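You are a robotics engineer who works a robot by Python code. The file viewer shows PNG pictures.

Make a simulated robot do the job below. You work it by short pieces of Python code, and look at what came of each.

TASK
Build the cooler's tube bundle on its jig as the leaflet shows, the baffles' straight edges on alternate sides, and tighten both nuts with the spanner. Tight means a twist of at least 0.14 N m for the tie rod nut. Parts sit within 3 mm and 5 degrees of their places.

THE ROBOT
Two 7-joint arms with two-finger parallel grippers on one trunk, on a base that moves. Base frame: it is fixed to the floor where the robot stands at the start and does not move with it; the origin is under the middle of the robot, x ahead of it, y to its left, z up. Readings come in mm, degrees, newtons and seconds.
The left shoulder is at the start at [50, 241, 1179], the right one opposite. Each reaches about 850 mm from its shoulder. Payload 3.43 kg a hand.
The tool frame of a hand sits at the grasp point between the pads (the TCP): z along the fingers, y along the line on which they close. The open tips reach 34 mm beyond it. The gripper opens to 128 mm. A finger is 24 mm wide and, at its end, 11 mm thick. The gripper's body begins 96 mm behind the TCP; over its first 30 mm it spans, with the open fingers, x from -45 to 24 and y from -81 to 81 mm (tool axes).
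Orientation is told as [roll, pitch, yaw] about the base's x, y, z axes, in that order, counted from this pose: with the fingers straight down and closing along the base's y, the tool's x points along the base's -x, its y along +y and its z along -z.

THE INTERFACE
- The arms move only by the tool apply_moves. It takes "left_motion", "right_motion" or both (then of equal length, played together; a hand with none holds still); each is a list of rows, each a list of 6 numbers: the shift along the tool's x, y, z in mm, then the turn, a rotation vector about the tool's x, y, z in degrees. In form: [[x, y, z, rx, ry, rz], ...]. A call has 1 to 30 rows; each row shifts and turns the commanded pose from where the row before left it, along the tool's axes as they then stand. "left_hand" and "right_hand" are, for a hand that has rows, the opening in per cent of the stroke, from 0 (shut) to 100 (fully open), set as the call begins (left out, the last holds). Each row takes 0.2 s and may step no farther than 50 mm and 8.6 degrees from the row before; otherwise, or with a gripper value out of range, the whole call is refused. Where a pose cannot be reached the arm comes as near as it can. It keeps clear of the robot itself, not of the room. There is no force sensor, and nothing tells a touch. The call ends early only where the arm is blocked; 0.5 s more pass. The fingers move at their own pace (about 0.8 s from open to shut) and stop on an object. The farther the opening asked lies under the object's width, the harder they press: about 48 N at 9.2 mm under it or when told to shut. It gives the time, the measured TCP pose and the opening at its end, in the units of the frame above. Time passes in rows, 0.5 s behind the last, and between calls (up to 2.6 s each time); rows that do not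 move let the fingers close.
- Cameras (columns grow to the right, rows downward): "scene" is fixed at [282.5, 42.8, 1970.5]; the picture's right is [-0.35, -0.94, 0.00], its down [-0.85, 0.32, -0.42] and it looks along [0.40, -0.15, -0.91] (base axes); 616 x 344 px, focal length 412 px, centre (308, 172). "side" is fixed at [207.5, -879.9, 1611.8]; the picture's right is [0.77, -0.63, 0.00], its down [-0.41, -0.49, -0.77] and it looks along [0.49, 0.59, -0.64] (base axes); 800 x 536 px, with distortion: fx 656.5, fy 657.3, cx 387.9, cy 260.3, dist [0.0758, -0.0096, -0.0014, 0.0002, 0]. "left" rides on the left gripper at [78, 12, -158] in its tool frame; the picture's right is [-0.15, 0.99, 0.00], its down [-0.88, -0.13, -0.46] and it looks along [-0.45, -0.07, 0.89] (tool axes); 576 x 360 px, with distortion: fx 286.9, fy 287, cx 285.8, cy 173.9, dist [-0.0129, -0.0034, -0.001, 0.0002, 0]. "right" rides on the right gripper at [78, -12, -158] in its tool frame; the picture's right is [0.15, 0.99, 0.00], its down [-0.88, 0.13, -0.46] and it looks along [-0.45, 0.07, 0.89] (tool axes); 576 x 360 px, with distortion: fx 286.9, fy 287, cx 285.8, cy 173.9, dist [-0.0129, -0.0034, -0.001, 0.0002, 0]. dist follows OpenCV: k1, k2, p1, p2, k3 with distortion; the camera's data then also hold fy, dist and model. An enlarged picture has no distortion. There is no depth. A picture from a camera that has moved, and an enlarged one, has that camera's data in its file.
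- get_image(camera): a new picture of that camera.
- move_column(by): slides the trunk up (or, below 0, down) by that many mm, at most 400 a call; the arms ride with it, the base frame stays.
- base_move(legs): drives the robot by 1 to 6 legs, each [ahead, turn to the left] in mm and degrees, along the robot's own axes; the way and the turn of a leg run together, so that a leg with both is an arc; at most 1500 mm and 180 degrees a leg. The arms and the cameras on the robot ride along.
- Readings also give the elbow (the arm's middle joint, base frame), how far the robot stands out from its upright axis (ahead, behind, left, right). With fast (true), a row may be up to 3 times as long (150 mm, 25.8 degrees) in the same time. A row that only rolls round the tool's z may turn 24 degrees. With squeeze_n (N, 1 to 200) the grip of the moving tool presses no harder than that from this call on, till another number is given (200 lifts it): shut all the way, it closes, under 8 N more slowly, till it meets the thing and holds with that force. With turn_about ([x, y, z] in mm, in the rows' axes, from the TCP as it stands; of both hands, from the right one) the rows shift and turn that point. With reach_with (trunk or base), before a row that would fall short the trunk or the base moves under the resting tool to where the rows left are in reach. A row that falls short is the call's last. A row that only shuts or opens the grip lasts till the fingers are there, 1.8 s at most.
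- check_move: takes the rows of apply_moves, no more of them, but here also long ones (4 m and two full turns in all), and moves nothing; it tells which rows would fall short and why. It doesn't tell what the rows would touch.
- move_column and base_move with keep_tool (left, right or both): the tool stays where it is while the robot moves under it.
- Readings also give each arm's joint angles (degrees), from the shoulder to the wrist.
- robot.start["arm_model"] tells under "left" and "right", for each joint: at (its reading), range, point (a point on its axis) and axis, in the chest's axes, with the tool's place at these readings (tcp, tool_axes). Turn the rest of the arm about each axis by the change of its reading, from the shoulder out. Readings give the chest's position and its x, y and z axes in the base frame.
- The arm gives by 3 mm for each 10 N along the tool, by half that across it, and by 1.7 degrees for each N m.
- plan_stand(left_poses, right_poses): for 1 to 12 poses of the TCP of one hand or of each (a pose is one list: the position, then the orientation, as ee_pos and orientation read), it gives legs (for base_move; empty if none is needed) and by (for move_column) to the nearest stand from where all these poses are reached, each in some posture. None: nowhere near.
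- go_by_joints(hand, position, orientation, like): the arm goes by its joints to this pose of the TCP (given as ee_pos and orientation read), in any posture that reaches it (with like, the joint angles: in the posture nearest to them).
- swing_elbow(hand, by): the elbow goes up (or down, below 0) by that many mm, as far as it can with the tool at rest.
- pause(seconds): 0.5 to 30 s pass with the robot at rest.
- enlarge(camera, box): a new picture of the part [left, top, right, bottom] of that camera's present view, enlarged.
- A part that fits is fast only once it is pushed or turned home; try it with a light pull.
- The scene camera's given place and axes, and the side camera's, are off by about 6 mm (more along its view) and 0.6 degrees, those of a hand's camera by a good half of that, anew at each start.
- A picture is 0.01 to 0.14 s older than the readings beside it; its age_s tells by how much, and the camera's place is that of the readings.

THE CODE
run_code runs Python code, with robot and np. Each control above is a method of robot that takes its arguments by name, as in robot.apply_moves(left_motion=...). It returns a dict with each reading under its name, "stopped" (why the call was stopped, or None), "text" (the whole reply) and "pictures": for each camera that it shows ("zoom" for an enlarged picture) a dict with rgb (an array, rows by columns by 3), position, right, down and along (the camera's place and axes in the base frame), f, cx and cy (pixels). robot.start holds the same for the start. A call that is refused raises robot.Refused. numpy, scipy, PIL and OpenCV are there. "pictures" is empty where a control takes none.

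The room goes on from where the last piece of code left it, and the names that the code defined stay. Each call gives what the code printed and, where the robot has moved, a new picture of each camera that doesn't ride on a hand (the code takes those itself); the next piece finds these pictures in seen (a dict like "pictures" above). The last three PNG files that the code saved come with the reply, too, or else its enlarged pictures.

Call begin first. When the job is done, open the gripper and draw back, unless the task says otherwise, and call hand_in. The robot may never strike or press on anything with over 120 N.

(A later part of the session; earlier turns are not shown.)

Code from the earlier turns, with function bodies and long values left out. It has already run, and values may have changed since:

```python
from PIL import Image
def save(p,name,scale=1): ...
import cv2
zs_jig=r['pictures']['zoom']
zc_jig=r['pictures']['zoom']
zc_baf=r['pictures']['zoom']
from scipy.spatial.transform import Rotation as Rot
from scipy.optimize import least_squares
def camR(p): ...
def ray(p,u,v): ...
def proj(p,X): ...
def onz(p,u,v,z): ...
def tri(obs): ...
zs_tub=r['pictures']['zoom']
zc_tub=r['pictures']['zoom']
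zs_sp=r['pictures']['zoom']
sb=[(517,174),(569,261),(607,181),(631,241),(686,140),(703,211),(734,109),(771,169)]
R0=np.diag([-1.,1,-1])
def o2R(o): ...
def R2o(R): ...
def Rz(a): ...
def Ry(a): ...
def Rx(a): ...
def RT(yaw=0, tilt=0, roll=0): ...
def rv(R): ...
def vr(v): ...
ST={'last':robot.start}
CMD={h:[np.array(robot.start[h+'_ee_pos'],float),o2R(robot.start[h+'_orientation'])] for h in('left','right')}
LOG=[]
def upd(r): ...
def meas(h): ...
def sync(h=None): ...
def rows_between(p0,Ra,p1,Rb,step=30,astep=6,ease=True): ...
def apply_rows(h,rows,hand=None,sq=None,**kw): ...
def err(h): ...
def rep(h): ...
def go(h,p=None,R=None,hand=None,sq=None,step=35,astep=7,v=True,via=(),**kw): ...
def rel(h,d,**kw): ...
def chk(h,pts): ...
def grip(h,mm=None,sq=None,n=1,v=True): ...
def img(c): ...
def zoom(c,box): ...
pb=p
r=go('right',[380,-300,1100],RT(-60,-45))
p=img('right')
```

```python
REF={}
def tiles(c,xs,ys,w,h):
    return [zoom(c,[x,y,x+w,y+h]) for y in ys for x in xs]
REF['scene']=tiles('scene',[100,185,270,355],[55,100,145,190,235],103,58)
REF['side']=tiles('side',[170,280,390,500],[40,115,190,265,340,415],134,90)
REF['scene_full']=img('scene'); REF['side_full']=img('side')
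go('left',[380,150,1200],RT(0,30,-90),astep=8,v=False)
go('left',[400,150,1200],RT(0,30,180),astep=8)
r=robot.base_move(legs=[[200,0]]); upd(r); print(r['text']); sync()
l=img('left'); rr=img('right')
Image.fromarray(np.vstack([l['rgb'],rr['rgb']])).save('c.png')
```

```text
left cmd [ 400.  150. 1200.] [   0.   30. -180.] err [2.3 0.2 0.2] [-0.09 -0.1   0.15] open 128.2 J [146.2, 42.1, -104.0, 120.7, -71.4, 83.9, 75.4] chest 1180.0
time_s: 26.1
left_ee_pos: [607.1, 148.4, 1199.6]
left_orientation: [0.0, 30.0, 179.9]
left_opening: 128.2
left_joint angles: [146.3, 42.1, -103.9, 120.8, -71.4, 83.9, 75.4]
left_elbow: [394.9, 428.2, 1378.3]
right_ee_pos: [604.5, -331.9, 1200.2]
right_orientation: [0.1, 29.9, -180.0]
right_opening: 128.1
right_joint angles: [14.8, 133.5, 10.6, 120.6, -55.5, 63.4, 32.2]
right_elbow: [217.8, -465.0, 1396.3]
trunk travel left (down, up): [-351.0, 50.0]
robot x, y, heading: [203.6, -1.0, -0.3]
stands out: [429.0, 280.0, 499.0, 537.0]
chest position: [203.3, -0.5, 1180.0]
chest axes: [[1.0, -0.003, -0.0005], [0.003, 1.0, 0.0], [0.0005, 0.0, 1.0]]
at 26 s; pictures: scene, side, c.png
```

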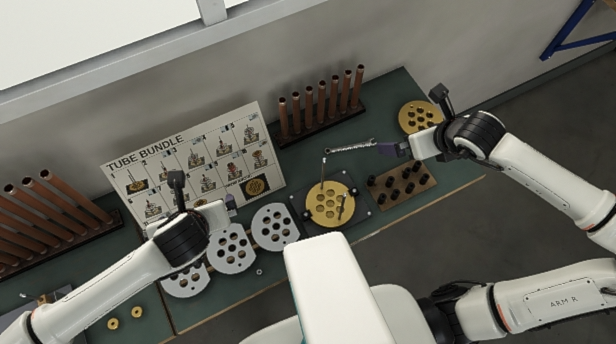

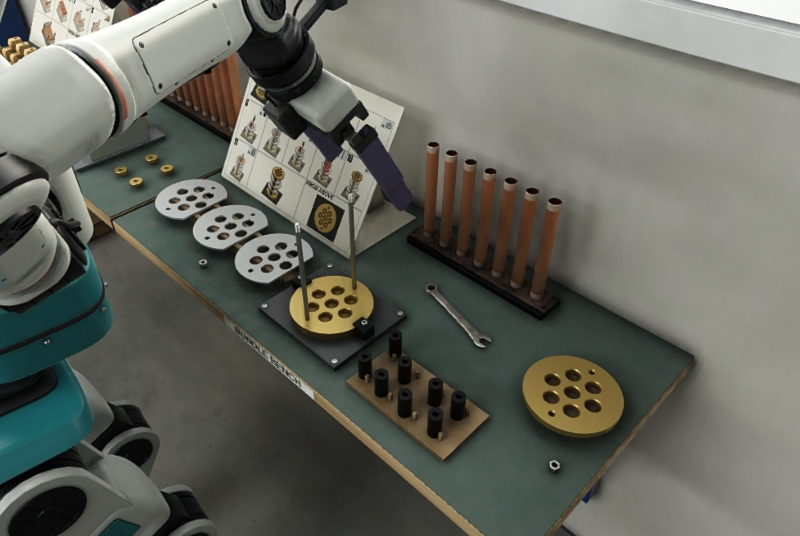

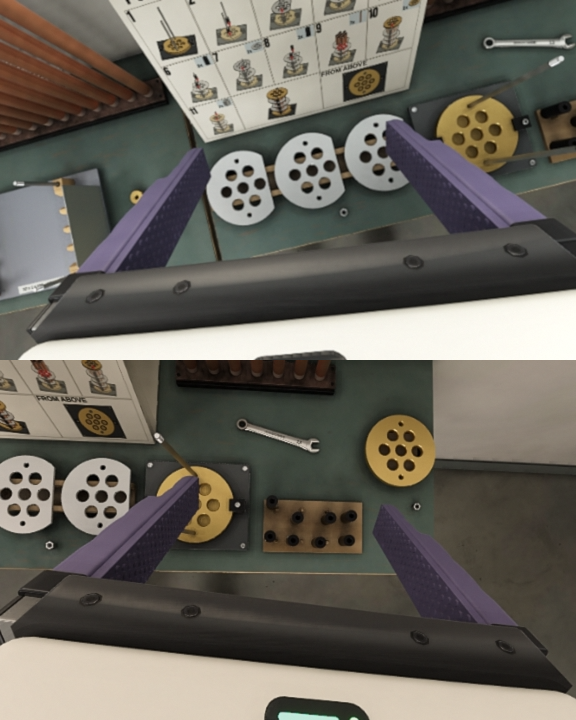

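```python
def zoomat(c,X,half_mm,full=None):
    full=full or img(c)
    X=np.array(X,float); uv=proj(full,X)[0]; d=(X-full['position'])@camR(full)[:,2]
    H,W=full['rgb'].shape[:2]
    hh=max(half_mm*full['f']/d,H/12); hw=hh*W/H
    hh=min(hh,H/2);hw=min(hw,W/2)
    u=np.clip(uv[0],hw,W-hw); v=np.clip(uv[1],hh,H-hh)
    return zoom(c,[u-hw,v-hh,u+hw,v+hh])
def montage(ps,name,cols=2,w=576):
    ims=[np.asarray(p['rgb'] if isinstance(p,dict) else p) for p in ps]
    ims=[cv2.resize(i,(w,int(i.shape[0]*w/i.shape[1])),interpolation=cv2.INTER_AREA if i.shape[1]>w else cv2.INTER_CUBIC) for i in ims]
    h=max(i.shape[0] for i in ims); rows=-(-len(ims)//cols)
    M=np.zeros((rows*h,cols*w,3),np.uint8)
    for k,i in enumerate(ims): M[(k//cols)*h:(k//cols)*h+i.shape[0],(k%cols)*w:(k%cols+1)*w]=i
    Image.fromarray(M).save(name)
JC=np.array([662,-172,820.])
CAL=[]
def calshot(h):
    upd(robot.pause(seconds=0.5))
    f=img(h); z=zoomat(h,JC,115,f); CAL.append((f,z)); return z
poses=[([620,-172,1110],RT(0,30,180)),([560,-172,1080],RT(0,42,180)),([600,-290,1090],RT(45,40,180)),([660,-300,1090],RT(80,42,180)),([640,-172,1180],RT(20,22,180)),([570,-110,1100],RT(-25,40,180)),([600,-200,1100],RT(0,25,120)),([620,-180,1120],RT(0,0,20))]
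zs=[]
for q,Q in poses:
    go('right',q,Q,astep=8); zs.append(calshot('right'))
montage(zs,'a.png',2)
```

```text
right cmd [ 620. -172. 1110.] [  0.  30. 180.] err [-0.7 -1.2 -1.3] [-0.09  0.1  -0.05] open 128.1 J [-25.8, 140.0, 50.6, 130.8, -79.1, 62.2, 78.7] chest 1178.9
right cmd [ 560. -172. 1080.] [  0.  42. 180.] err [26.   0.3 13.2] [-0.08  5.3   0.04] open 128.1 J [-24.6, 137.4, 52.3, 143.7, -91.0, 63.2, 94.1] chest 1179.1
right cmd [ 600. -290. 1090.] [  -0.   40. -135.] err [25.5  0.4  9.3] [-0.31  5.23 -0.05] open 128.1 J [-22.3, 97.0, 40.8, 119.8, -65.7, 67.4, -9.7] chest 1179.1
right cmd [ 660. -300. 1090.] [   0.   42. -100.] err [26.4  1.1  6.7] [0.1  5.19 0.01] open 128.1 J [-48.3, 117.9, 48.1, 83.4, -31.3, 77.0, -69.4] chest 1178.6
right cmd [ 640. -172. 1180.] [   0.   22. -160.] err [35.5 -1.4  3.9] [-0.2   5.03  0.04] open 128.1 J [-27.5, 146.1, 48.7, 98.6, -48.3, 71.2, 25.7] chest 1179.4
right cmd [ 570. -110. 1100.] [  0.  40. 155.] err [ 50.8 -19.1  37.1] [ 0.91 10.75 13.  ] open 128.1 J [-59.0, 146.8, 91.6, 121.0, -87.2, 99.3, 96.7] chest 1180.5
right cmd [ 600. -200. 1100.] [  21.99   12.2  -117.62] err [ 69.7 -10.2  26.3] [ 0.98 10.52 13.5 ] open 128.1 J [-49.2, 131.4, 70.9, 105.5, -69.3, 82.7, -19.4] chest 1180.0
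right cmd [ 620. -180. 1120.] [ -0.   0. -20.] err [ 64.6 -11.3  22.2] [ 3.59  7.83 -4.02] open 128.1 J [-65.8, 146.7, 87.8, 76.3, -64.0, 108.0, -108.8] chest 1180.3
at 48 s; pictures: scene, side, a.png
```

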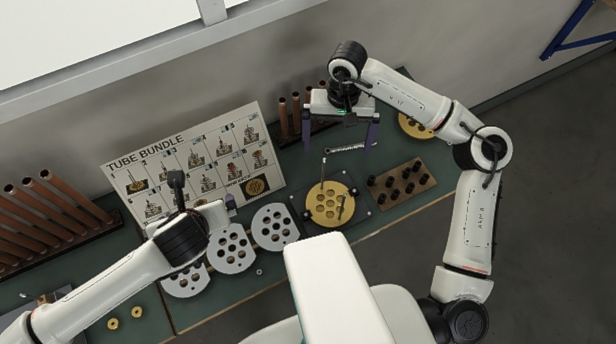

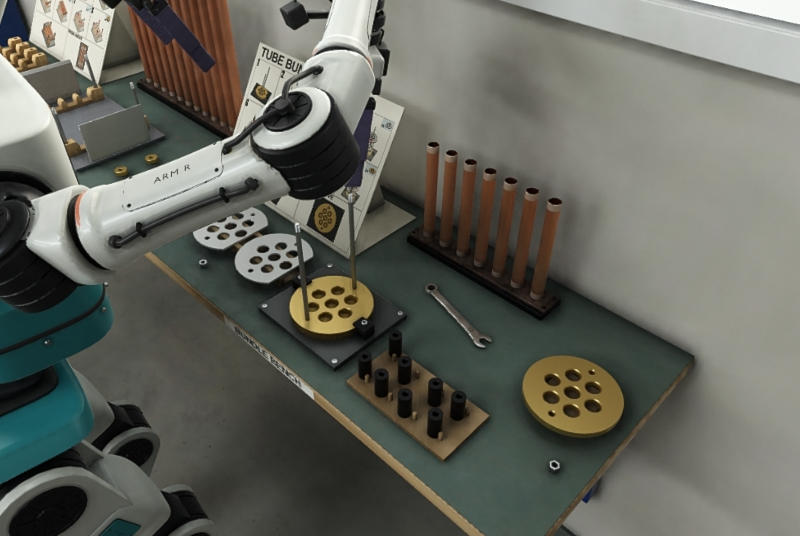

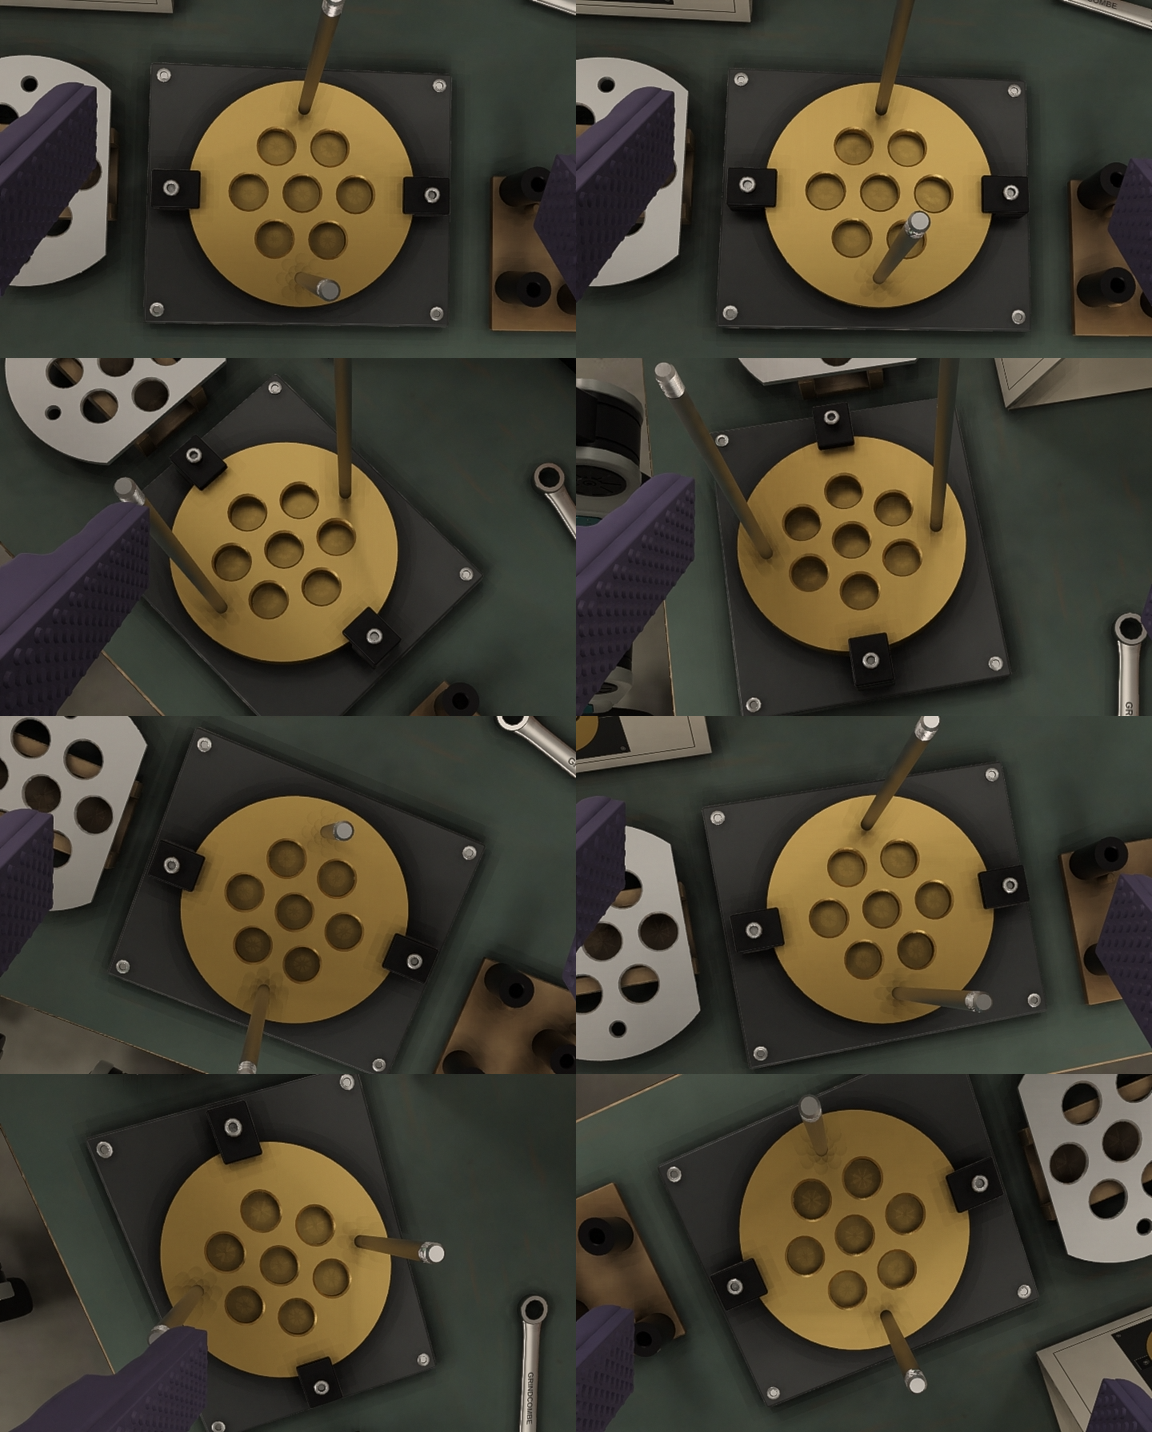

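```python
sync()
class Short(Exception): pass
def apply_rows(h,rows,hand=None,sq=None,check=True,tol=6,**kw):
    for i in range(0,len(rows),30):
        ch=rows[i:i+30]; a={h+'_motion':ch}
        if check and np.abs(np.array(ch)).max()>0:
            t=robot.check_move(**a)['text']
            if not t.startswith('every row is in reach'): raise Short(t)
        if hand is not None and i==0: a[h+'_hand']=float(hand)
        if sq is not None and i==0: a['squeeze_n']=sq
        r=robot.apply_moves(**a,**kw); upd(r)
        p,R=CMD[h]
        for w in ch: p=p+R@np.array(w[:3]); R=R@vr(w[3:])
        CMD[h]=[p,R]
        LOG.append((h,p.copy(),R.copy(),*meas(h),r.get(h+'_joint angles')))
        e=err(h)
        if r['stopped'] or np.linalg.norm(e[0])>tol or np.linalg.norm(e[1])>3.5:
            print('STOPPED/OFF',r['stopped'],e,r['text']); sync(h); raise RuntimeError('stopped')
    return r
# arm model
AM=robot.start['arm_model']
def fk(h,J,frames=False):
    m=AM[h]; R=np.eye(3); t=np.zeros(3); pts=[]
    for i in range(7):
        a=np.array(m['axis'][i]);a/=np.linalg.norm(a); c=np.array(m['point'][i]); Ri=vr(a*(J[i]-m['at'][i]))
        pts.append(R@c+t)
        t=R@(c-Ri@c)+t; R=R@Ri
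    P=R@np.array(m['tcp'])+t; Q=R@np.array(m['tool_axes']).T
    return (P,Q,pts) if frames else (P,Q)
def chest(): return np.array(ST['chest position'],float),np.array(ST['chest axes'],float).T
c,Cx=chest(); P,Q=fk('right',ST['right_joint angles']); print(c+Cx@P,meas('right')[0],ST['chest axes'],ST['robot x, y, heading'])
go('right',[640,-380,1180],RT(20,20,90),astep=8)
go('right',[660,-420,1180],RT(30,30,180),astep=8)
zs=[]
for q,Q in [([640,-100,1130],RT(-40,30,180)),([640,-40,1090],RT(-75,45,180)),([680,-60,1090],RT(-100,42,180)),([620,-60,1100],RT(-55,40,180)),([660,-140,1160],RT(-60,22,180)),([650,-90,1100],RT(-70,25,240)),([660,-60,1100],RT(-80,12,-20))]:
    try: go('left',q,Q,astep=8); zs.append(calshot('left'))
    except Short as e: print('short',e)
montage(zs,'a.png',2)
```

```text
[ 684.42 -191.24 1141.39] [ 685.9 -190.8 1141.7] [[1.0, -0.003, 0.0], [0.003, 1.0, 0.0], [0.0, 0.0, 1.0]] [200.9, -0.7, -0.2]
right cmd [ 640. -380. 1180.] [ 20.   0. -70.] err [-0.1  1.1 -1.9] [-0.09 -0.03 -0.2 ] open 128.1 J [-34.1, 108.3, 65.2, 101.9, -71.1, 94.9, -79.5] chest 1178.3
right cmd [ 660. -420. 1180.] [  -0.   30. -150.] err [-2.2  0.6 -0.6] [-0.2 -0.   0. ] open 128.1 J [-28.2, 101.5, 57.7, 96.6, -69.4, 87.7, -10.6] chest 1178.3
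left cmd [ 640. -100. 1130.] [  0.  30. 140.] err [-2.1 -2.4 -0.4] [0.06 0.21 0.05] open 128.2 J [125.6, 9.4, -98.4, 99.1, -78.7, 63.3, 52.0] chest 1180.1
left cmd [ 640.  -40. 1090.] [ -0.  45. 105.] err [ 0.2 -1.2 -0.5] [-0.19 -0.05  0.1 ] open 128.2 J [106.9, 36.5, -95.0, 113.2, -77.0, 44.2, 2.0] chest 1180.0
left cmd [ 680.  -60. 1090.] [ 0. 42. 80.] err [-2.1  0.9 -2. ] [ 0.1  -0.02  0.1 ] open 128.2 J [97.2, 23.5, -85.0, 83.7, -56.9, 66.1, -42.7] chest 1180.0
left cmd [ 620.  -60. 1100.] [  0.  40. 125.] err [-1.4 -0.1 -0.6] [-0.04 -0.12 -0.14] open 128.2 J [122.1, 26.2, -102.2, 119.1, -91.2, 47.3, 45.5] chest 1178.7
left cmd [ 660. -140. 1160.] [  0.  22. 120.] err [0.6 1.8 0.1] [-0.18  0.11  0.02] open 128.2 J [121.4, 0.1, -93.4, 73.8, -64.3, 74.3, 15.2] chest 1178.7
left cmd [ 650.  -90. 1100.] [-21.99  12.2   47.62] err [-2.5  1.6  0.2] [0.12 0.28 0.12] open 128.2 J [110.3, 13.9, -89.7, 92.6, -74.3, 69.7, -49.7] chest 1178.9
left cmd [ 660.  -60. 1100.] [ -4.16 -11.27 -59.59] err [-0.8  1.4 -1.2] [-0.09 -0.12 -0.2 ] open 128.2 J [105.6, 8.5, -83.0, 80.2, -75.0, 89.5, -165.9] chest 1179.7
at 75 s; pictures: scene, side, a.png
```

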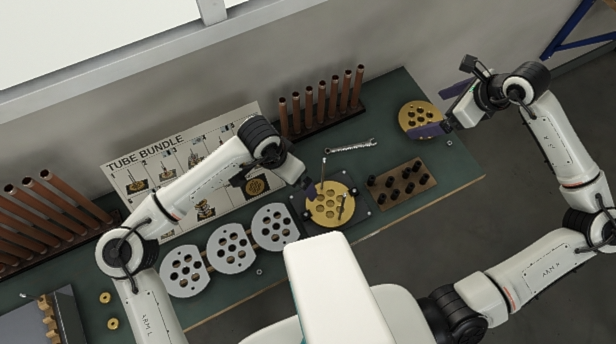

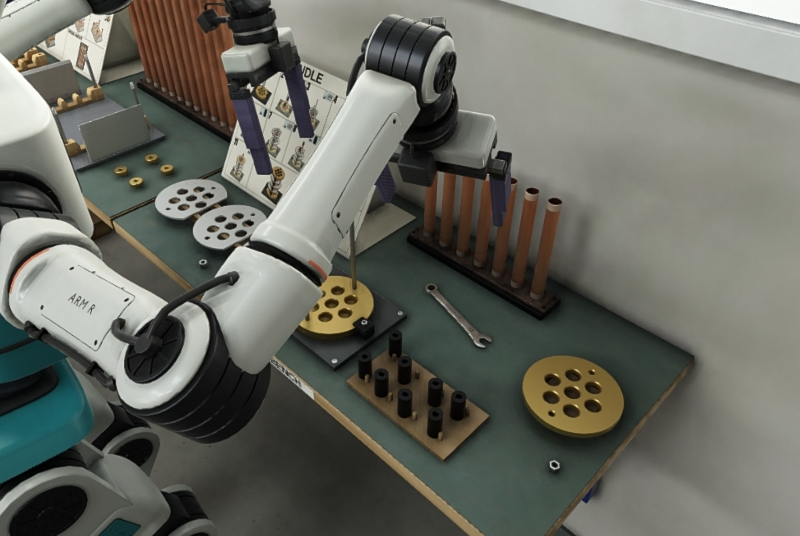

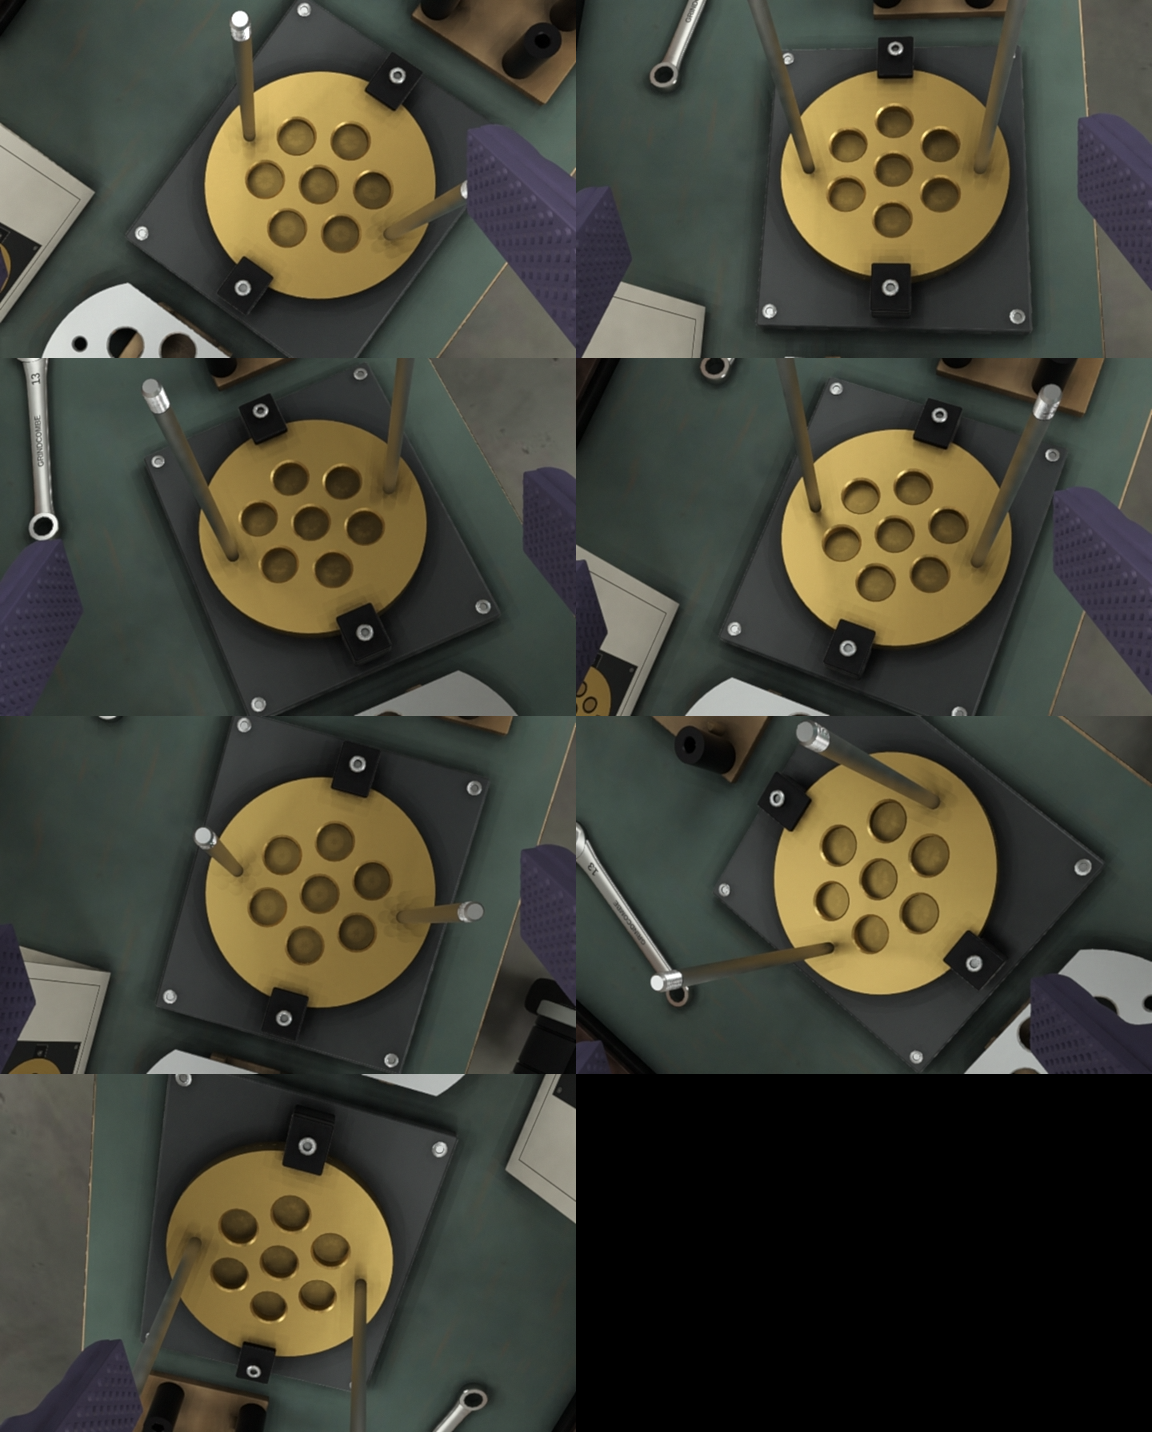

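```python
import scipy.ndimage as ndi
PT={'s1':[729.2,-72.8,805],'s2':[750,-254.7,805],'s3':[597.4,-271.9,805],'s4':[576,-89.9,805]}
PT['c1']=tri([(zs_jig,292,261),(zc_jig,208/1.5,348/1.5)])[0]; PT['c2']=tri([(zs_jig,464,383),(zc_jig,435/1.5,237/1.5)])[0]
PT['near']=[607.4,-178.2,1020.5]; PT['far']=[716.5,-166.4,1020.5]
print(PT['c1'],PT['c2'],CAL[0][1]['rgb'].shape)
def blob(p,X,rmm=4.5,srch=9):
    uv=proj(p,X)[0]; d=(np.array(X)-p['position'])@camR(p)[:,2]; s=p['f']/d
    H,W=p['rgb'].shape[:2]; w=int((srch+rmm+2)*s)
    u0,v0=int(uv[0]),int(uv[1])
    if not(0<=u0<W and 0<=v0<H): return None
    a,b,c_,d_=max(0,u0-w),max(0,v0-w),min(W,u0+w),min(H,v0+w)
    im=p['rgb'][b:d_,a:c_].astype(float); g=im.min(2)
    bg=np.percentile(g,50); hi=np.percentile(g,98.5)
    m=ndi.binary_fill_holes(ndi.binary_closing(g>bg+0.3*(hi-bg),iterations=1))
    L,n=ndi.label(m); best=None
    for k in range(1,n+1):
        ys,xs=np.nonzero(L==k)
        if xs.min()==0 or ys.min()==0 or xs.max()==g.shape[1]-1 or ys.max()==g.shape[0]-1: continue
        hull=cv2.convexHull(np.stack([xs,ys],1).astype(np.int32)); M=cv2.moments(hull)
        if M['m00']<0.4*np.pi*(rmm*s)**2 or M['m00']>1.6*np.pi*(rmm*s)**2: continue
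        q=np.array([M['m10']/M['m00']+a,M['m01']/M['m00']+b]); e=np.linalg.norm(q-uv)
        if best is None or e<best[0]: best=(e,q)
    return None if best is None else best[1]
for p in (zs_jig,): p['cam']='side'
for p in (zc_jig,zc_baf,zc_tub): p['cam']='scene'
zs_tub['cam']=zs_sp['cam']='side'
shots=[z for f,z in CAL]+[zs_jig,zc_jig]
OBS=[]
for i,p in enumerate(shots):
    for n in ['s1','s2','s3','s4','c1','c2']:
        q=blob(p,PT[n])
        if q is not None: OBS.append((i,n,q))
man=[(0,'near',328,290),(1,'near',344,221),(2,'near',124,129),(3,'near',89,14),(4,'far',344,115),(5,'near',406,285),(6,'far',436,179),(7,'near',235,32),(7,'far',341,310),
(8,'far',239,18),(10,'far',151,29),(11,'near',474,35),(12,'far',203,119),(12,'near',475,195),(13,'near',230,16),(13,'far',81,267),(15,'far',428,39),(15,'near',283,118),(16,'far',294/1.5,88/1.5),(16,'near',391/1.5,252/1.5)]
OBS+=[(i,n,np.array([u,v],float)) for i,n,u,v in man]
print(len(OBS))
cams=['left','right','side','scene']; names=list(PT)
def corr(p,c6,e6=None):
    q=dict(p); Rc=camR(p); pos=np.array(p['position'],float)+Rc@c6[:3]; Rc=Rc@vr(c6[3:])
    if e6 is not None and 'tp' in p:
        E=vr(e6[3:]); pos=p['tp']+E@(pos-p['tp'])+e6[:3]; Rc=E@Rc
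    q['position']=pos; q['right'],q['down'],q['along']=Rc.T; return q
def ba(x,det=False):
    C=x[:24].reshape(4,6); P=x[24:24+3*len(names)].reshape(-1,3); E=x[24+3*len(names):].reshape(-1,6)
    qs=[corr(p,C[cams.index(p['cam'])],E[i]) for i,p in enumerate(shots)]
    res=[(proj(qs[i],P[names.index(n)])[0]-q)/0.7 for i,n,q in OBS]
    if det: return C,P,E,np.array(res)*0.7
    pri=[(C[:2,:3]/3).ravel(),(C[:2,3:]/0.35).ravel(),(C[2:,:3]/6).ravel(),(C[2:,3:]/0.6).ravel(),(E[:,:3]/0.35).ravel(),(E[:,3:]/0.08).ravel()]
    return np.concatenate([np.ravel(res)]+pri)
x0=np.r_[np.zeros(24),np.ravel([PT[n] for n in names]),np.zeros(6*len(shots))]
sol=least_squares(ba,x0,loss='soft_l1',f_scale=1.5)
C,P,E,res=ba(sol.x,True)
print(C);print(dict(zip(names,P.round(2).tolist())));print(E);print('rms',np.sqrt((res**2).mean()),[(OBS[k][:2],res[k]) for k in range(len(res)) if np.abs(res[k]).max()>1.8])
cov=np.linalg.inv(sol.jac.T@sol.jac); print(np.sqrt(np.diag(cov))[:48].reshape(-1,6))
```

```text
[652.87 -91.23 832.03] [ 672.43 -253.05  829.77] (358, 576, 3)
92
[[-12.6   -1.32   0.79  -0.     1.26   0.5 ]
 [ -2.56   2.54   1.26   0.11  -0.01  -0.26]
 [ -3.22  -3.88   2.39  -0.43  -0.08  -0.29]
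 [ 10.14  -0.7   -2.25  -0.42  -0.01  -0.07]]
{'s1': [717.69, -78.4, 808.09], 's2': [738.56, -259.84, 807.33], 's3': [586.64, -277.33, 809.57], 's4': [565.67, -96.09, 809.22], 'c1': [642.43, -97.51, 837.44], 'c2': [661.3, -258.72, 834.2], 'near': [597.31, -184.78, 1024.29], 'far': [704.87, -172.49, 1024.1]}
[[-0.07 -0.04 -0.17  0.22 -0.01  0.03]
 [ 0.11  0.65 -0.25  0.1   0.04  0.04]
 [ 0.65 -0.03  0.04 -0.05 -0.05 -0.07]
 [ 0.14 -0.27  0.32 -0.12 -0.18  0.07]
 [-0.04  0.05 -0.04  0.03  0.06 -0.02]
 [ 0.08  0.1   0.02  0.11 -0.09  0.01]
 [ 0.23  0.2  -0.1   0.11 -0.11  0.03]
 [ 0.5  -0.28  0.28  0.22 -0.07 -0.01]
 [-0.09  0.22 -0.05 -0.13  0.   -0.01]
 [-0.5  -0.46  0.21 -2.48  0.11 -0.1 ]
 [-0.13  0.12  0.25  0.09  0.05 -0.02]
 [-0.45  0.29 -0.09 -0.03  0.17 -0.05]
 [ 0.62 -0.03 -0.18  0.05  0.04 -0.01]
 [-0.23 -0.05 -0.35 -0.61 -0.51  0.  ]
 [-1.13 -0.43  0.1  -0.17  0.51 -0.17]
 [ 0.    0.    0.    0.    0.    0.  ]
 [ 0.    0.    0.    0.    0.    0.  ]]
rms 6.1985048499648085 [((3, 's1'), array([-12.4 ,  -9.95])), ((7, 's4'), array([ 11.22, -25.3 ])), ((8, 's2'), array([ 1.3 , -8.29])), ((9, 'c2'), array([14.3 , -2.08])), ((10, 'c1'), array([34.76,  4.15])), ((11, 's2'), array([  0.33, -13.04])), ((11, 's4'), array([30.72,  2.19])), ((12, 'c2'), array([38.14, 14.96])), ((13, 'c1'), array([34.1 , -3.97])), ((14, 's2'), array([-15.15,  16.06])), ((15, 'c1'), array([2.13, 1.37])), ((7, 'near'), array([-2.18, -0.17])), ((12, 'near'), array([-2.38, -1.15]))]
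[[0.85 0.98 1.37 0.17 0.15 0.2 ]
 [0.49 0.52 1.33 0.07 0.08 0.16]
 [3.1  3.59 3.82 0.2  0.16 0.17]
 [3.09 2.92 3.95 0.15 0.16 0.2 ]
 [0.54 0.52 1.39 0.53 0.54 1.36]
 [0.6  0.65 1.15 0.61 0.63 1.33]
 [0.47 0.49 1.19 0.47 0.51 1.08]
 [0.43 0.37 0.78 0.33 0.27 0.81]]
at 75 s; pictures: none, as the robot has not moved
```

```python
def redetect(C,P,E,srch):
    O=[]
    for i,p in enumerate(shots):
        q_=corr(p,C[cams.index(p['cam'])],None)
        for n in ['s1','s2','s3','s4','c1','c2']:
            q=blob(q_,P[names.index(n)],srch=srch)
            if q is not None: O.append((i,n,q))
    return O+[(i,n,np.array([u,v],float)) for i,n,u,v in man]
OBS=redetect(C,P,E,8)
for it in range(2):
    sol=least_squares(ba,np.r_[C.ravel(),P.ravel(),0*E.ravel()],loss='soft_l1',f_scale=1.5)
    C,P,E,res=ba(sol.x,True)
    print(len(OBS),[(OBS[k][:2],res[k]) for k in range(len(res)) if np.abs(res[k]).max()>1.8])
    OBS=[o for o,r_ in zip(OBS,res) if np.abs(r_).max()<3]
print(C);print(dict(zip(names,P.round(2).tolist())));print(E);print('rms',np.sqrt((res**2).mean()))
ims=[]
for i in (9,13,14,7):
    im=shots[i]['rgb'].copy(); q_=corr(shots[i],C[cams.index(shots[i]['cam'])],None)
    for uv in proj(q_,P): cv2.circle(im,(int(uv[0]*16),int(uv[1]*16)),24,(255,0,0),-1,cv2.LINE_AA,4)
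    for o in OBS:
        if o[0]==i: cv2.circle(im,(int(o[2][0]*16),int(o[2][1]*16)),160,(0,255,0),1,cv2.LINE_AA,4)
    ims.append(im)
montage(ims,'a.png')
```

```text
113 [((2, 's4'), array([-12.49,   6.67])), ((11, 's4'), array([-0.16,  2.26])), ((14, 's2'), array([ 13.88, -10.73]))]
111 [((11, 's4'), array([-0.05,  2.27]))]
[[-4.68  0.17  0.3   0.18 -0.33  0.32]
 [-2.82  2.39 -0.1   0.01 -0.04 -0.08]
 [-3.28  4.5   3.51  0.05 -0.13 -0.13]
 [ 3.2   1.65 -4.66 -0.29  0.36  0.1 ]]
{'s1': [716.48, -79.17, 811.78], 's2': [736.44, -260.65, 812.12], 's3': [585.01, -277.36, 812.08], 's4': [565.06, -96.1, 812.26], 'c1': [641.78, -97.47, 837.04], 'c2': [659.48, -259.11, 837.16], 'near': [596.83, -184.27, 1024.2], 'far': [704.69, -172.45, 1024.41]}
[[-0.08  0.06 -0.1   0.08 -0.    0.03]
 [ 0.01  0.67 -0.16 -0.01  0.01  0.01]
 [ 0.53 -0.1  -0.01 -0.01 -0.04 -0.03]
 [ 0.08 -0.19  0.02 -0.05 -0.05  0.01]
 [ 0.02  0.04  0.01  0.02  0.04 -0.03]
 [ 0.12  0.2  -0.15  0.02 -0.06  0.  ]
 [ 0.13  0.2   0.18  0.05  0.02  0.01]
 [ 0.26  0.06  0.19  0.06 -0.05  0.01]
 [-0.16 -0.   -0.13 -0.04  0.01  0.01]
 [-0.01  0.3  -0.05  0.07  0.01  0.04]
 [-0.26 -0.2   0.17 -0.03  0.05 -0.04]
 [-0.6   0.11  0.09  0.    0.01 -0.08]
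 [ 0.01 -0.25 -0.12 -0.02  0.02 -0.03]
 [ 0.17 -1.02 -0.07 -0.07 -0.    0.02]
 [-0.25 -0.19  0.16 -0.07  0.06 -0.04]
 [ 0.    0.    0.    0.    0.    0.  ]
 [ 0.    0.    0.    0.    0.    0.  ]]
rms 0.3234954463638576
at 75 s; pictures: a.png
```

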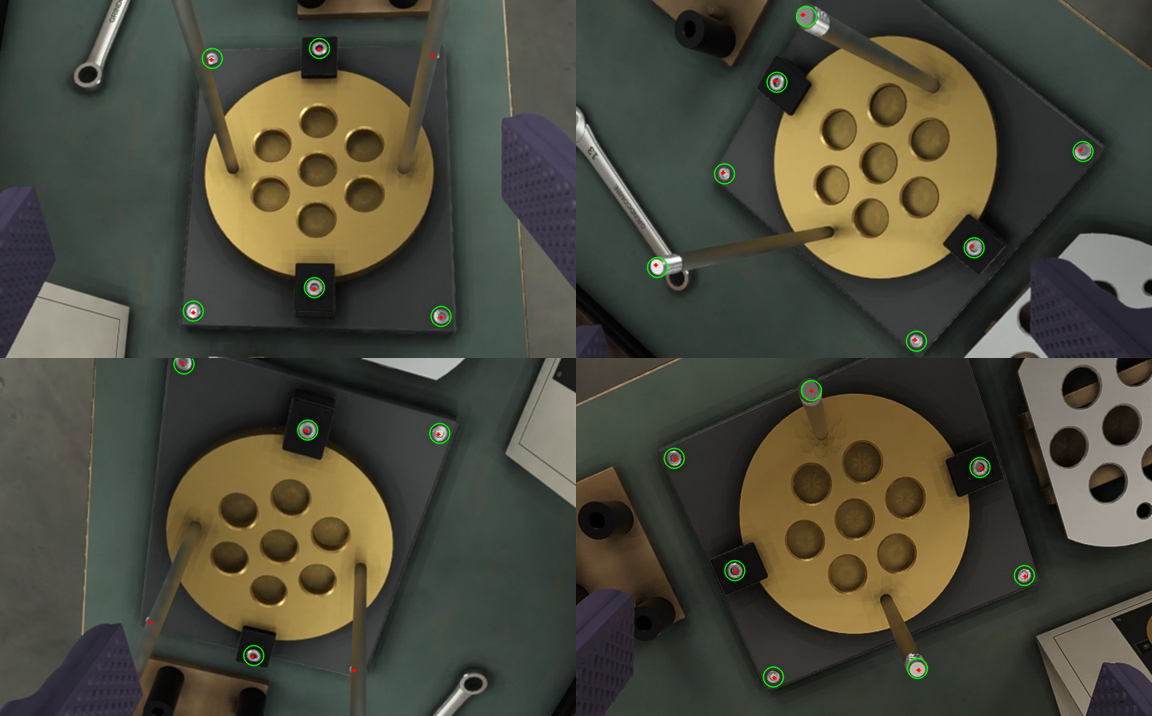

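```python
CC={c:C[i].copy() for i,c in enumerate(cams)}
PT={n:P[i].copy() for i,n in enumerate(names)}
def fix(p):
    if p.get('fixed'): return p
    q=corr(p,CC[p['cam']]); q['fixed']=True; q['raw']={k:p[k] for k in('position','right','down','along')}; return q
_img,_zoom=img,zoom
def img(c): return fix(_img(c))
def zoom(c,box): return fix(_zoom(c,box))
JC=(PT['near']+PT['far'])/2; JYAW=6.3
def JP(a,b,z): return np.r_[JC[:2]+(Rz(JYAW)@np.array([a,b,0]))[:2],z]
sa=[(170,101),(90,156),(194,168),(133,200),(274,224),(195,251),(334,257),(273,303)]
SP=[tri([(fix(zs_sp),*a),(fix(zc_jig),b[0]/1.5,b[1]/1.5)]) for a,b in zip(sa,sb)]
for s in SP: print(s)
go('left',[640,60,1150],RT(-70,30,-90),astep=8)
go('left',[620,100,1150],RT(-60,40,180),astep=8)
V=[]
for q,Q in [([640,-420,1020],RT(60,30,180)),([640,-480,940],RT(90,45,180)),([560,-440,950],RT(30,42,180))]:
    go('right',q,Q); upd(robot.pause(seconds=0.5)); V.append(zoomat('right',[640,-400,835],85))
montage(V,'a.png',2,w=720)
```

```text
(array([ 675.39, -321.58,  848.96]), [0.73, 0.73])
(array([ 609.54, -326.81,  849.86]), [0.59, 0.59])
(array([ 650.59, -372.84,  850.03]), [0.32, 0.32])
(array([ 608.02, -369.03,  849.72]), [0.47, 0.47])
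(array([ 658.78, -433.15,  849.43]), [0.24, 0.24])
(array([ 610.48, -420.35,  850.77]), [0.1, 0.1])
(array([ 667.75, -472.07,  850.25]), [0.21, 0.21])
(array([ 620.66, -474.05,  850.7 ]), [0.29, 0.29])
left cmd [ 640.   60. 1150.] [-30.  -0.  20.] err [-0.6 -0.1  0.2] [-0.13  0.06  0.  ] open 128.2 J [108.9, 42.1, -80.0, 107.7, -69.0, 76.6, -89.8] chest 1179.7
left cmd [ 620.  100. 1150.] [  0.  40. 120.] err [ 0.4  0.4 -0.6] [-0.   0.   0.1] open 128.2 J [115.9, 58.4, -87.6, 123.0, -70.7, 63.1, 8.9] chest 1178.7
right cmd [ 640. -420. 1020.] [   0.   30. -120.] err [-1.3  0.  -3.1] [-0.22  0.03 -0.35] open 128.1 J [-42.8, 92.5, 49.0, 97.7, -64.3, 76.8, -51.7] chest 1178.7
right cmd [ 640. -480.  940.] [  0.  45. -90.] err [-2.  -0.6 -1.8] [-0.1   0.21 -0.39] open 128.1 J [-67.8, 116.2, 27.8, 52.8, -14.1, 88.1, -124.4] chest 1181.9
right cmd [ 560. -440.  950.] [   0.   42. -150.] err [-3.1 -0.5 -0.3] [-0.14 -0.2  -0.1 ] open 128.1 J [-43.8, 50.6, 56.1, 122.7, -89.8, 71.8, -31.5] chest 1178.4
at 91 s; pictures: scene, side, a.png
```

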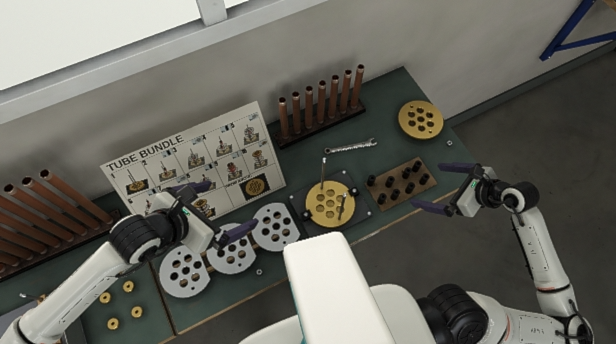

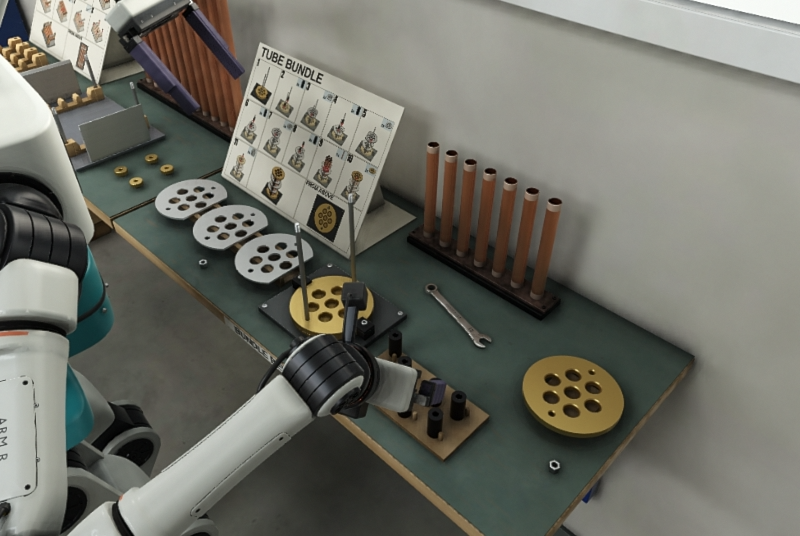

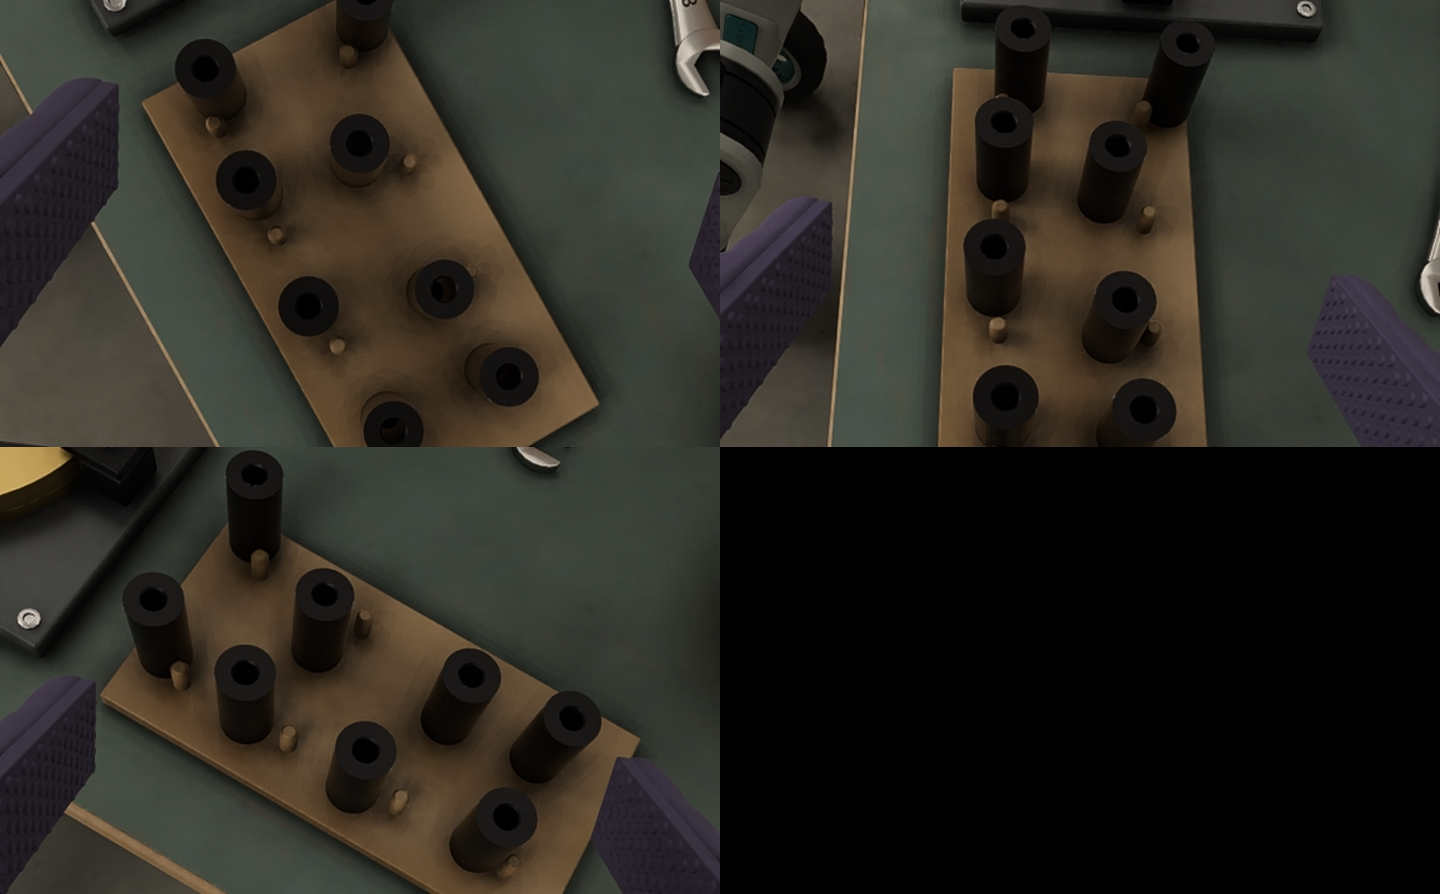

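```python
def gray(p,log=False):
    k='_g%d'%log
    if k not in p:
        g=cv2.GaussianBlur(p['rgb'].astype(np.float32),(0,0),0.8)
        p[k]=np.log(g+8) if log else g
    return p[k]
def basis(n):
    n=np.array(n,float)/np.linalg.norm(n); a=np.cross(n,[0,1,0]) if abs(n[1])<.9 else np.cross(n,[1,0,0]); a=-a/np.linalg.norm(a); return a,np.cross(n,a),n
def edges(p,Xs,Ns,srch,pol=0,log=False,minstr=0):
    # Xs: 3D points on the model edge, Ns: 3D outward directions; returns image points of the strongest edge
    g=gray(p,log); H,W=g.shape[:2]; a=proj(p,Xs); b=proj(p,Xs+Ns*0.5)
    out=[];idx=[];stg=[]
    for i in range(len(a)):
        d=(b[i]-a[i])/0.5; s=np.linalg.norm(d); d=d/s; L=max(srch*s,2.5)
        t=np.arange(-L-1,L+1.01,0.25); q=a[i]+t[:,None]*d
        if q.min()<1 or q[:,0].max()>W-2 or q[:,1].max()>H-2: continue
        pr=np.stack([ndi.map_coordinates(g[...,c],[q[:,1],q[:,0]],order=1) for c in range(3)],1)
        dv=(pr[8:]-pr[:-8]); tt=t[4:-4]
        m=np.linalg.norm(dv,axis=1) if pol==0 else pol*dv.mean(1)
        k=int(np.argmax(m))
        if k==0 or k==len(m)-1 or m[k]<=minstr: continue
        lo,hi=max(0,k-4),min(len(m),k+5); w=np.clip(m[lo:hi]-0.6*m[k],0,None)
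        out.append(a[i]+d*(w@tt[lo:hi])/w.sum()); idx.append(i); stg.append(m[k])
    return np.array(out).reshape(-1,2),np.array(idx,int),np.array(stg)
def rays(p,uv):
    uv=np.array(uv,float).reshape(-1,2); fy=p.get('fy',p['f'])
    if p.get('dist') is not None:
        K=np.array([[p['f'],0,p['cx']],[0,fy,p['cy']],[0,0,1.]]); xy=cv2.undistortPoints(uv[:,None],K,np.array(p['dist'],float))[:,0]
    else: xy=np.stack([(uv[:,0]-p['cx'])/p['f'],(uv[:,1]-p['cy'])/fy],1)
    return np.c_[xy,np.ones(len(xy))]@camR(p).T
def fitcirc(ps,C0,r0,pol=0,log=False,srch=(2.0,1.0,0.6),fixz=False,fixr=False,n=(0,0,1),arc=None,N=48,draw=None):
    C_=np.array(C0,float); r=r0; a,b,n=basis(n)
    th=np.linspace(0,2*np.pi,N,endpoint=False) if arc is None else np.radians(np.linspace(arc[0],arc[1],N))
    D=np.cos(th)[:,None]*a+np.sin(th)[:,None]*b
    for s in srch:
        dat=[]
        for p in ps:
            uv,idx,st=edges(p,C_+r*D,D,s,pol,log)
            if len(uv)>5:
                keep=st>0.35*np.median(st); dat.append((p,uv[keep],rays(p,uv[keep])))
        if not dat: return None,None,None
        def f(x):
            c=C_+a*x[0]+b*x[1]+n*(0 if fixz else x[2]); rr=r+(0 if fixr else x[3]); o=[]
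            for p,uv,d in dat:
                t=((c-p['position'])@n)/(d@n); Q=p['position']+d*t[:,None]; o.append(np.linalg.norm(Q-c,axis=1)-rr)
            return np.concatenate(o+[x*1e-3])
        so=least_squares(f,np.zeros(4),loss='cauchy',f_scale=0.2); x=so.x
        C_=C_+a*x[0]+b*x[1]+n*(0 if fixz else x[2]); r=r+(0 if fixr else x[3])
    return C_,r,float(np.median(np.abs(so.fun[:-4])))
def overlay(p,circs=(),pts=(),lines=(),gain=1.0,scale=1):
    im=np.clip(255*(p['rgb']/255.)**(1/gain),0,255).astype(np.uint8)
    im=np.ascontiguousarray(cv2.resize(im,None,fx=scale,fy=scale,interpolation=cv2.INTER_CUBIC))
    T=lambda X:np.round(((proj(p,X)+.5)*scale-.5)*16).astype(np.int32)
    for c in circs:
        a,b,n=basis(c[2] if len(c)>2 else (0,0,1)); th=np.linspace(0,2*np.pi,37)
        for q in T(np.array(c[0])+c[1]*(np.cos(th)[:,None]*a+np.sin(th)[:,None]*b)): cv2.circle(im,(int(q[0]),int(q[1])),12,(0,255,0),-1,cv2.LINE_AA,4)
    for X in pts:
        q=T(X)[0]; cv2.circle(im,(int(q[0]),int(q[1])),28,(255,0,0),-1,cv2.LINE_AA,4)
    for L in lines: cv2.polylines(im,[T(np.array(L,float))],False,(0,255,255),1,cv2.LINE_AA,4)
    return im
SPP=[]
for s,_ in SP:
    c,r,e=fitcirc(V,s,4.7,pol=1,log=True,srch=(2.5,1.5,0.8)); c2,r2,e2=fitcirc(V,c,10.5,pol=0,log=True,srch=(1.2,0.6))
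    print(c,round(r,2),round(e,2),'|',c2,round(r2,2),round(e2,2)); SPP.append(c)
k=576/720
print('peg top',tri([(V[0],337*k,347*k),(V[1],(998-720)*k,322*k),(V[2],400*k,(796-447)*k)]))
print('board corner',tri([(V[0],142*k,103*k),(V[1],(953-720)*k,68*k),(V[2],101*k,(695-447)*k)]))
print('board corner',tri([(V[0],599*k,404*k),(V[2],640*k,(739-447)*k)]))
montage([overlay(p,[(c,4.7) for c in SPP]+[(c-[0,0,40],10.5) for c in SPP],gain=1.6) for p in V],'a.png',2,w=720)
print(ST['right_elbow'])
```

```text
[ 672.54 -324.05  851.85] 4.57 0.25 | [ 672.41 -324.18  851.89] 10.8 0.19
[ 608.99 -326.8   847.94] 4.46 0.23 | [ 609.37 -326.9   847.77] 11.03 0.19
[ 649.8  -373.44  850.63] 4.6 0.25 | [ 650.2  -373.43  850.48] 10.84 0.2
[ 606.75 -370.35  850.65] 4.53 0.23 | [ 607.1  -370.21  850.42] 10.8 0.17
[ 657.15 -435.    851.34] 4.57 0.27 | [ 657.5  -434.62  850.43] 10.87 0.28
[ 609.51 -421.04  849.63] 4.39 0.31 | [ 610.09 -421.06  849.97] 10.8 0.18
[ 666.83 -473.2   849.96] 4.65 0.22 | [ 666.85 -473.39  850.44] 10.9 0.23
[ 619.9  -475.03  851.23] 4.51 0.21 | [ 620.42 -474.98  850.72] 10.99 0.26
peg top (array([ 613.44, -439.79,  823.75]), [0.25, 0.51, 0.65])
board corner (array([ 578.83, -319.23,  808.57]), [0.74, 0.64, 0.76])
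board corner (array([ 704.34, -505.6 ,  805.74]), [0.5, 0.5])
[136.2, -491.7, 1037.6]
at 91 s; pictures: a.png
```

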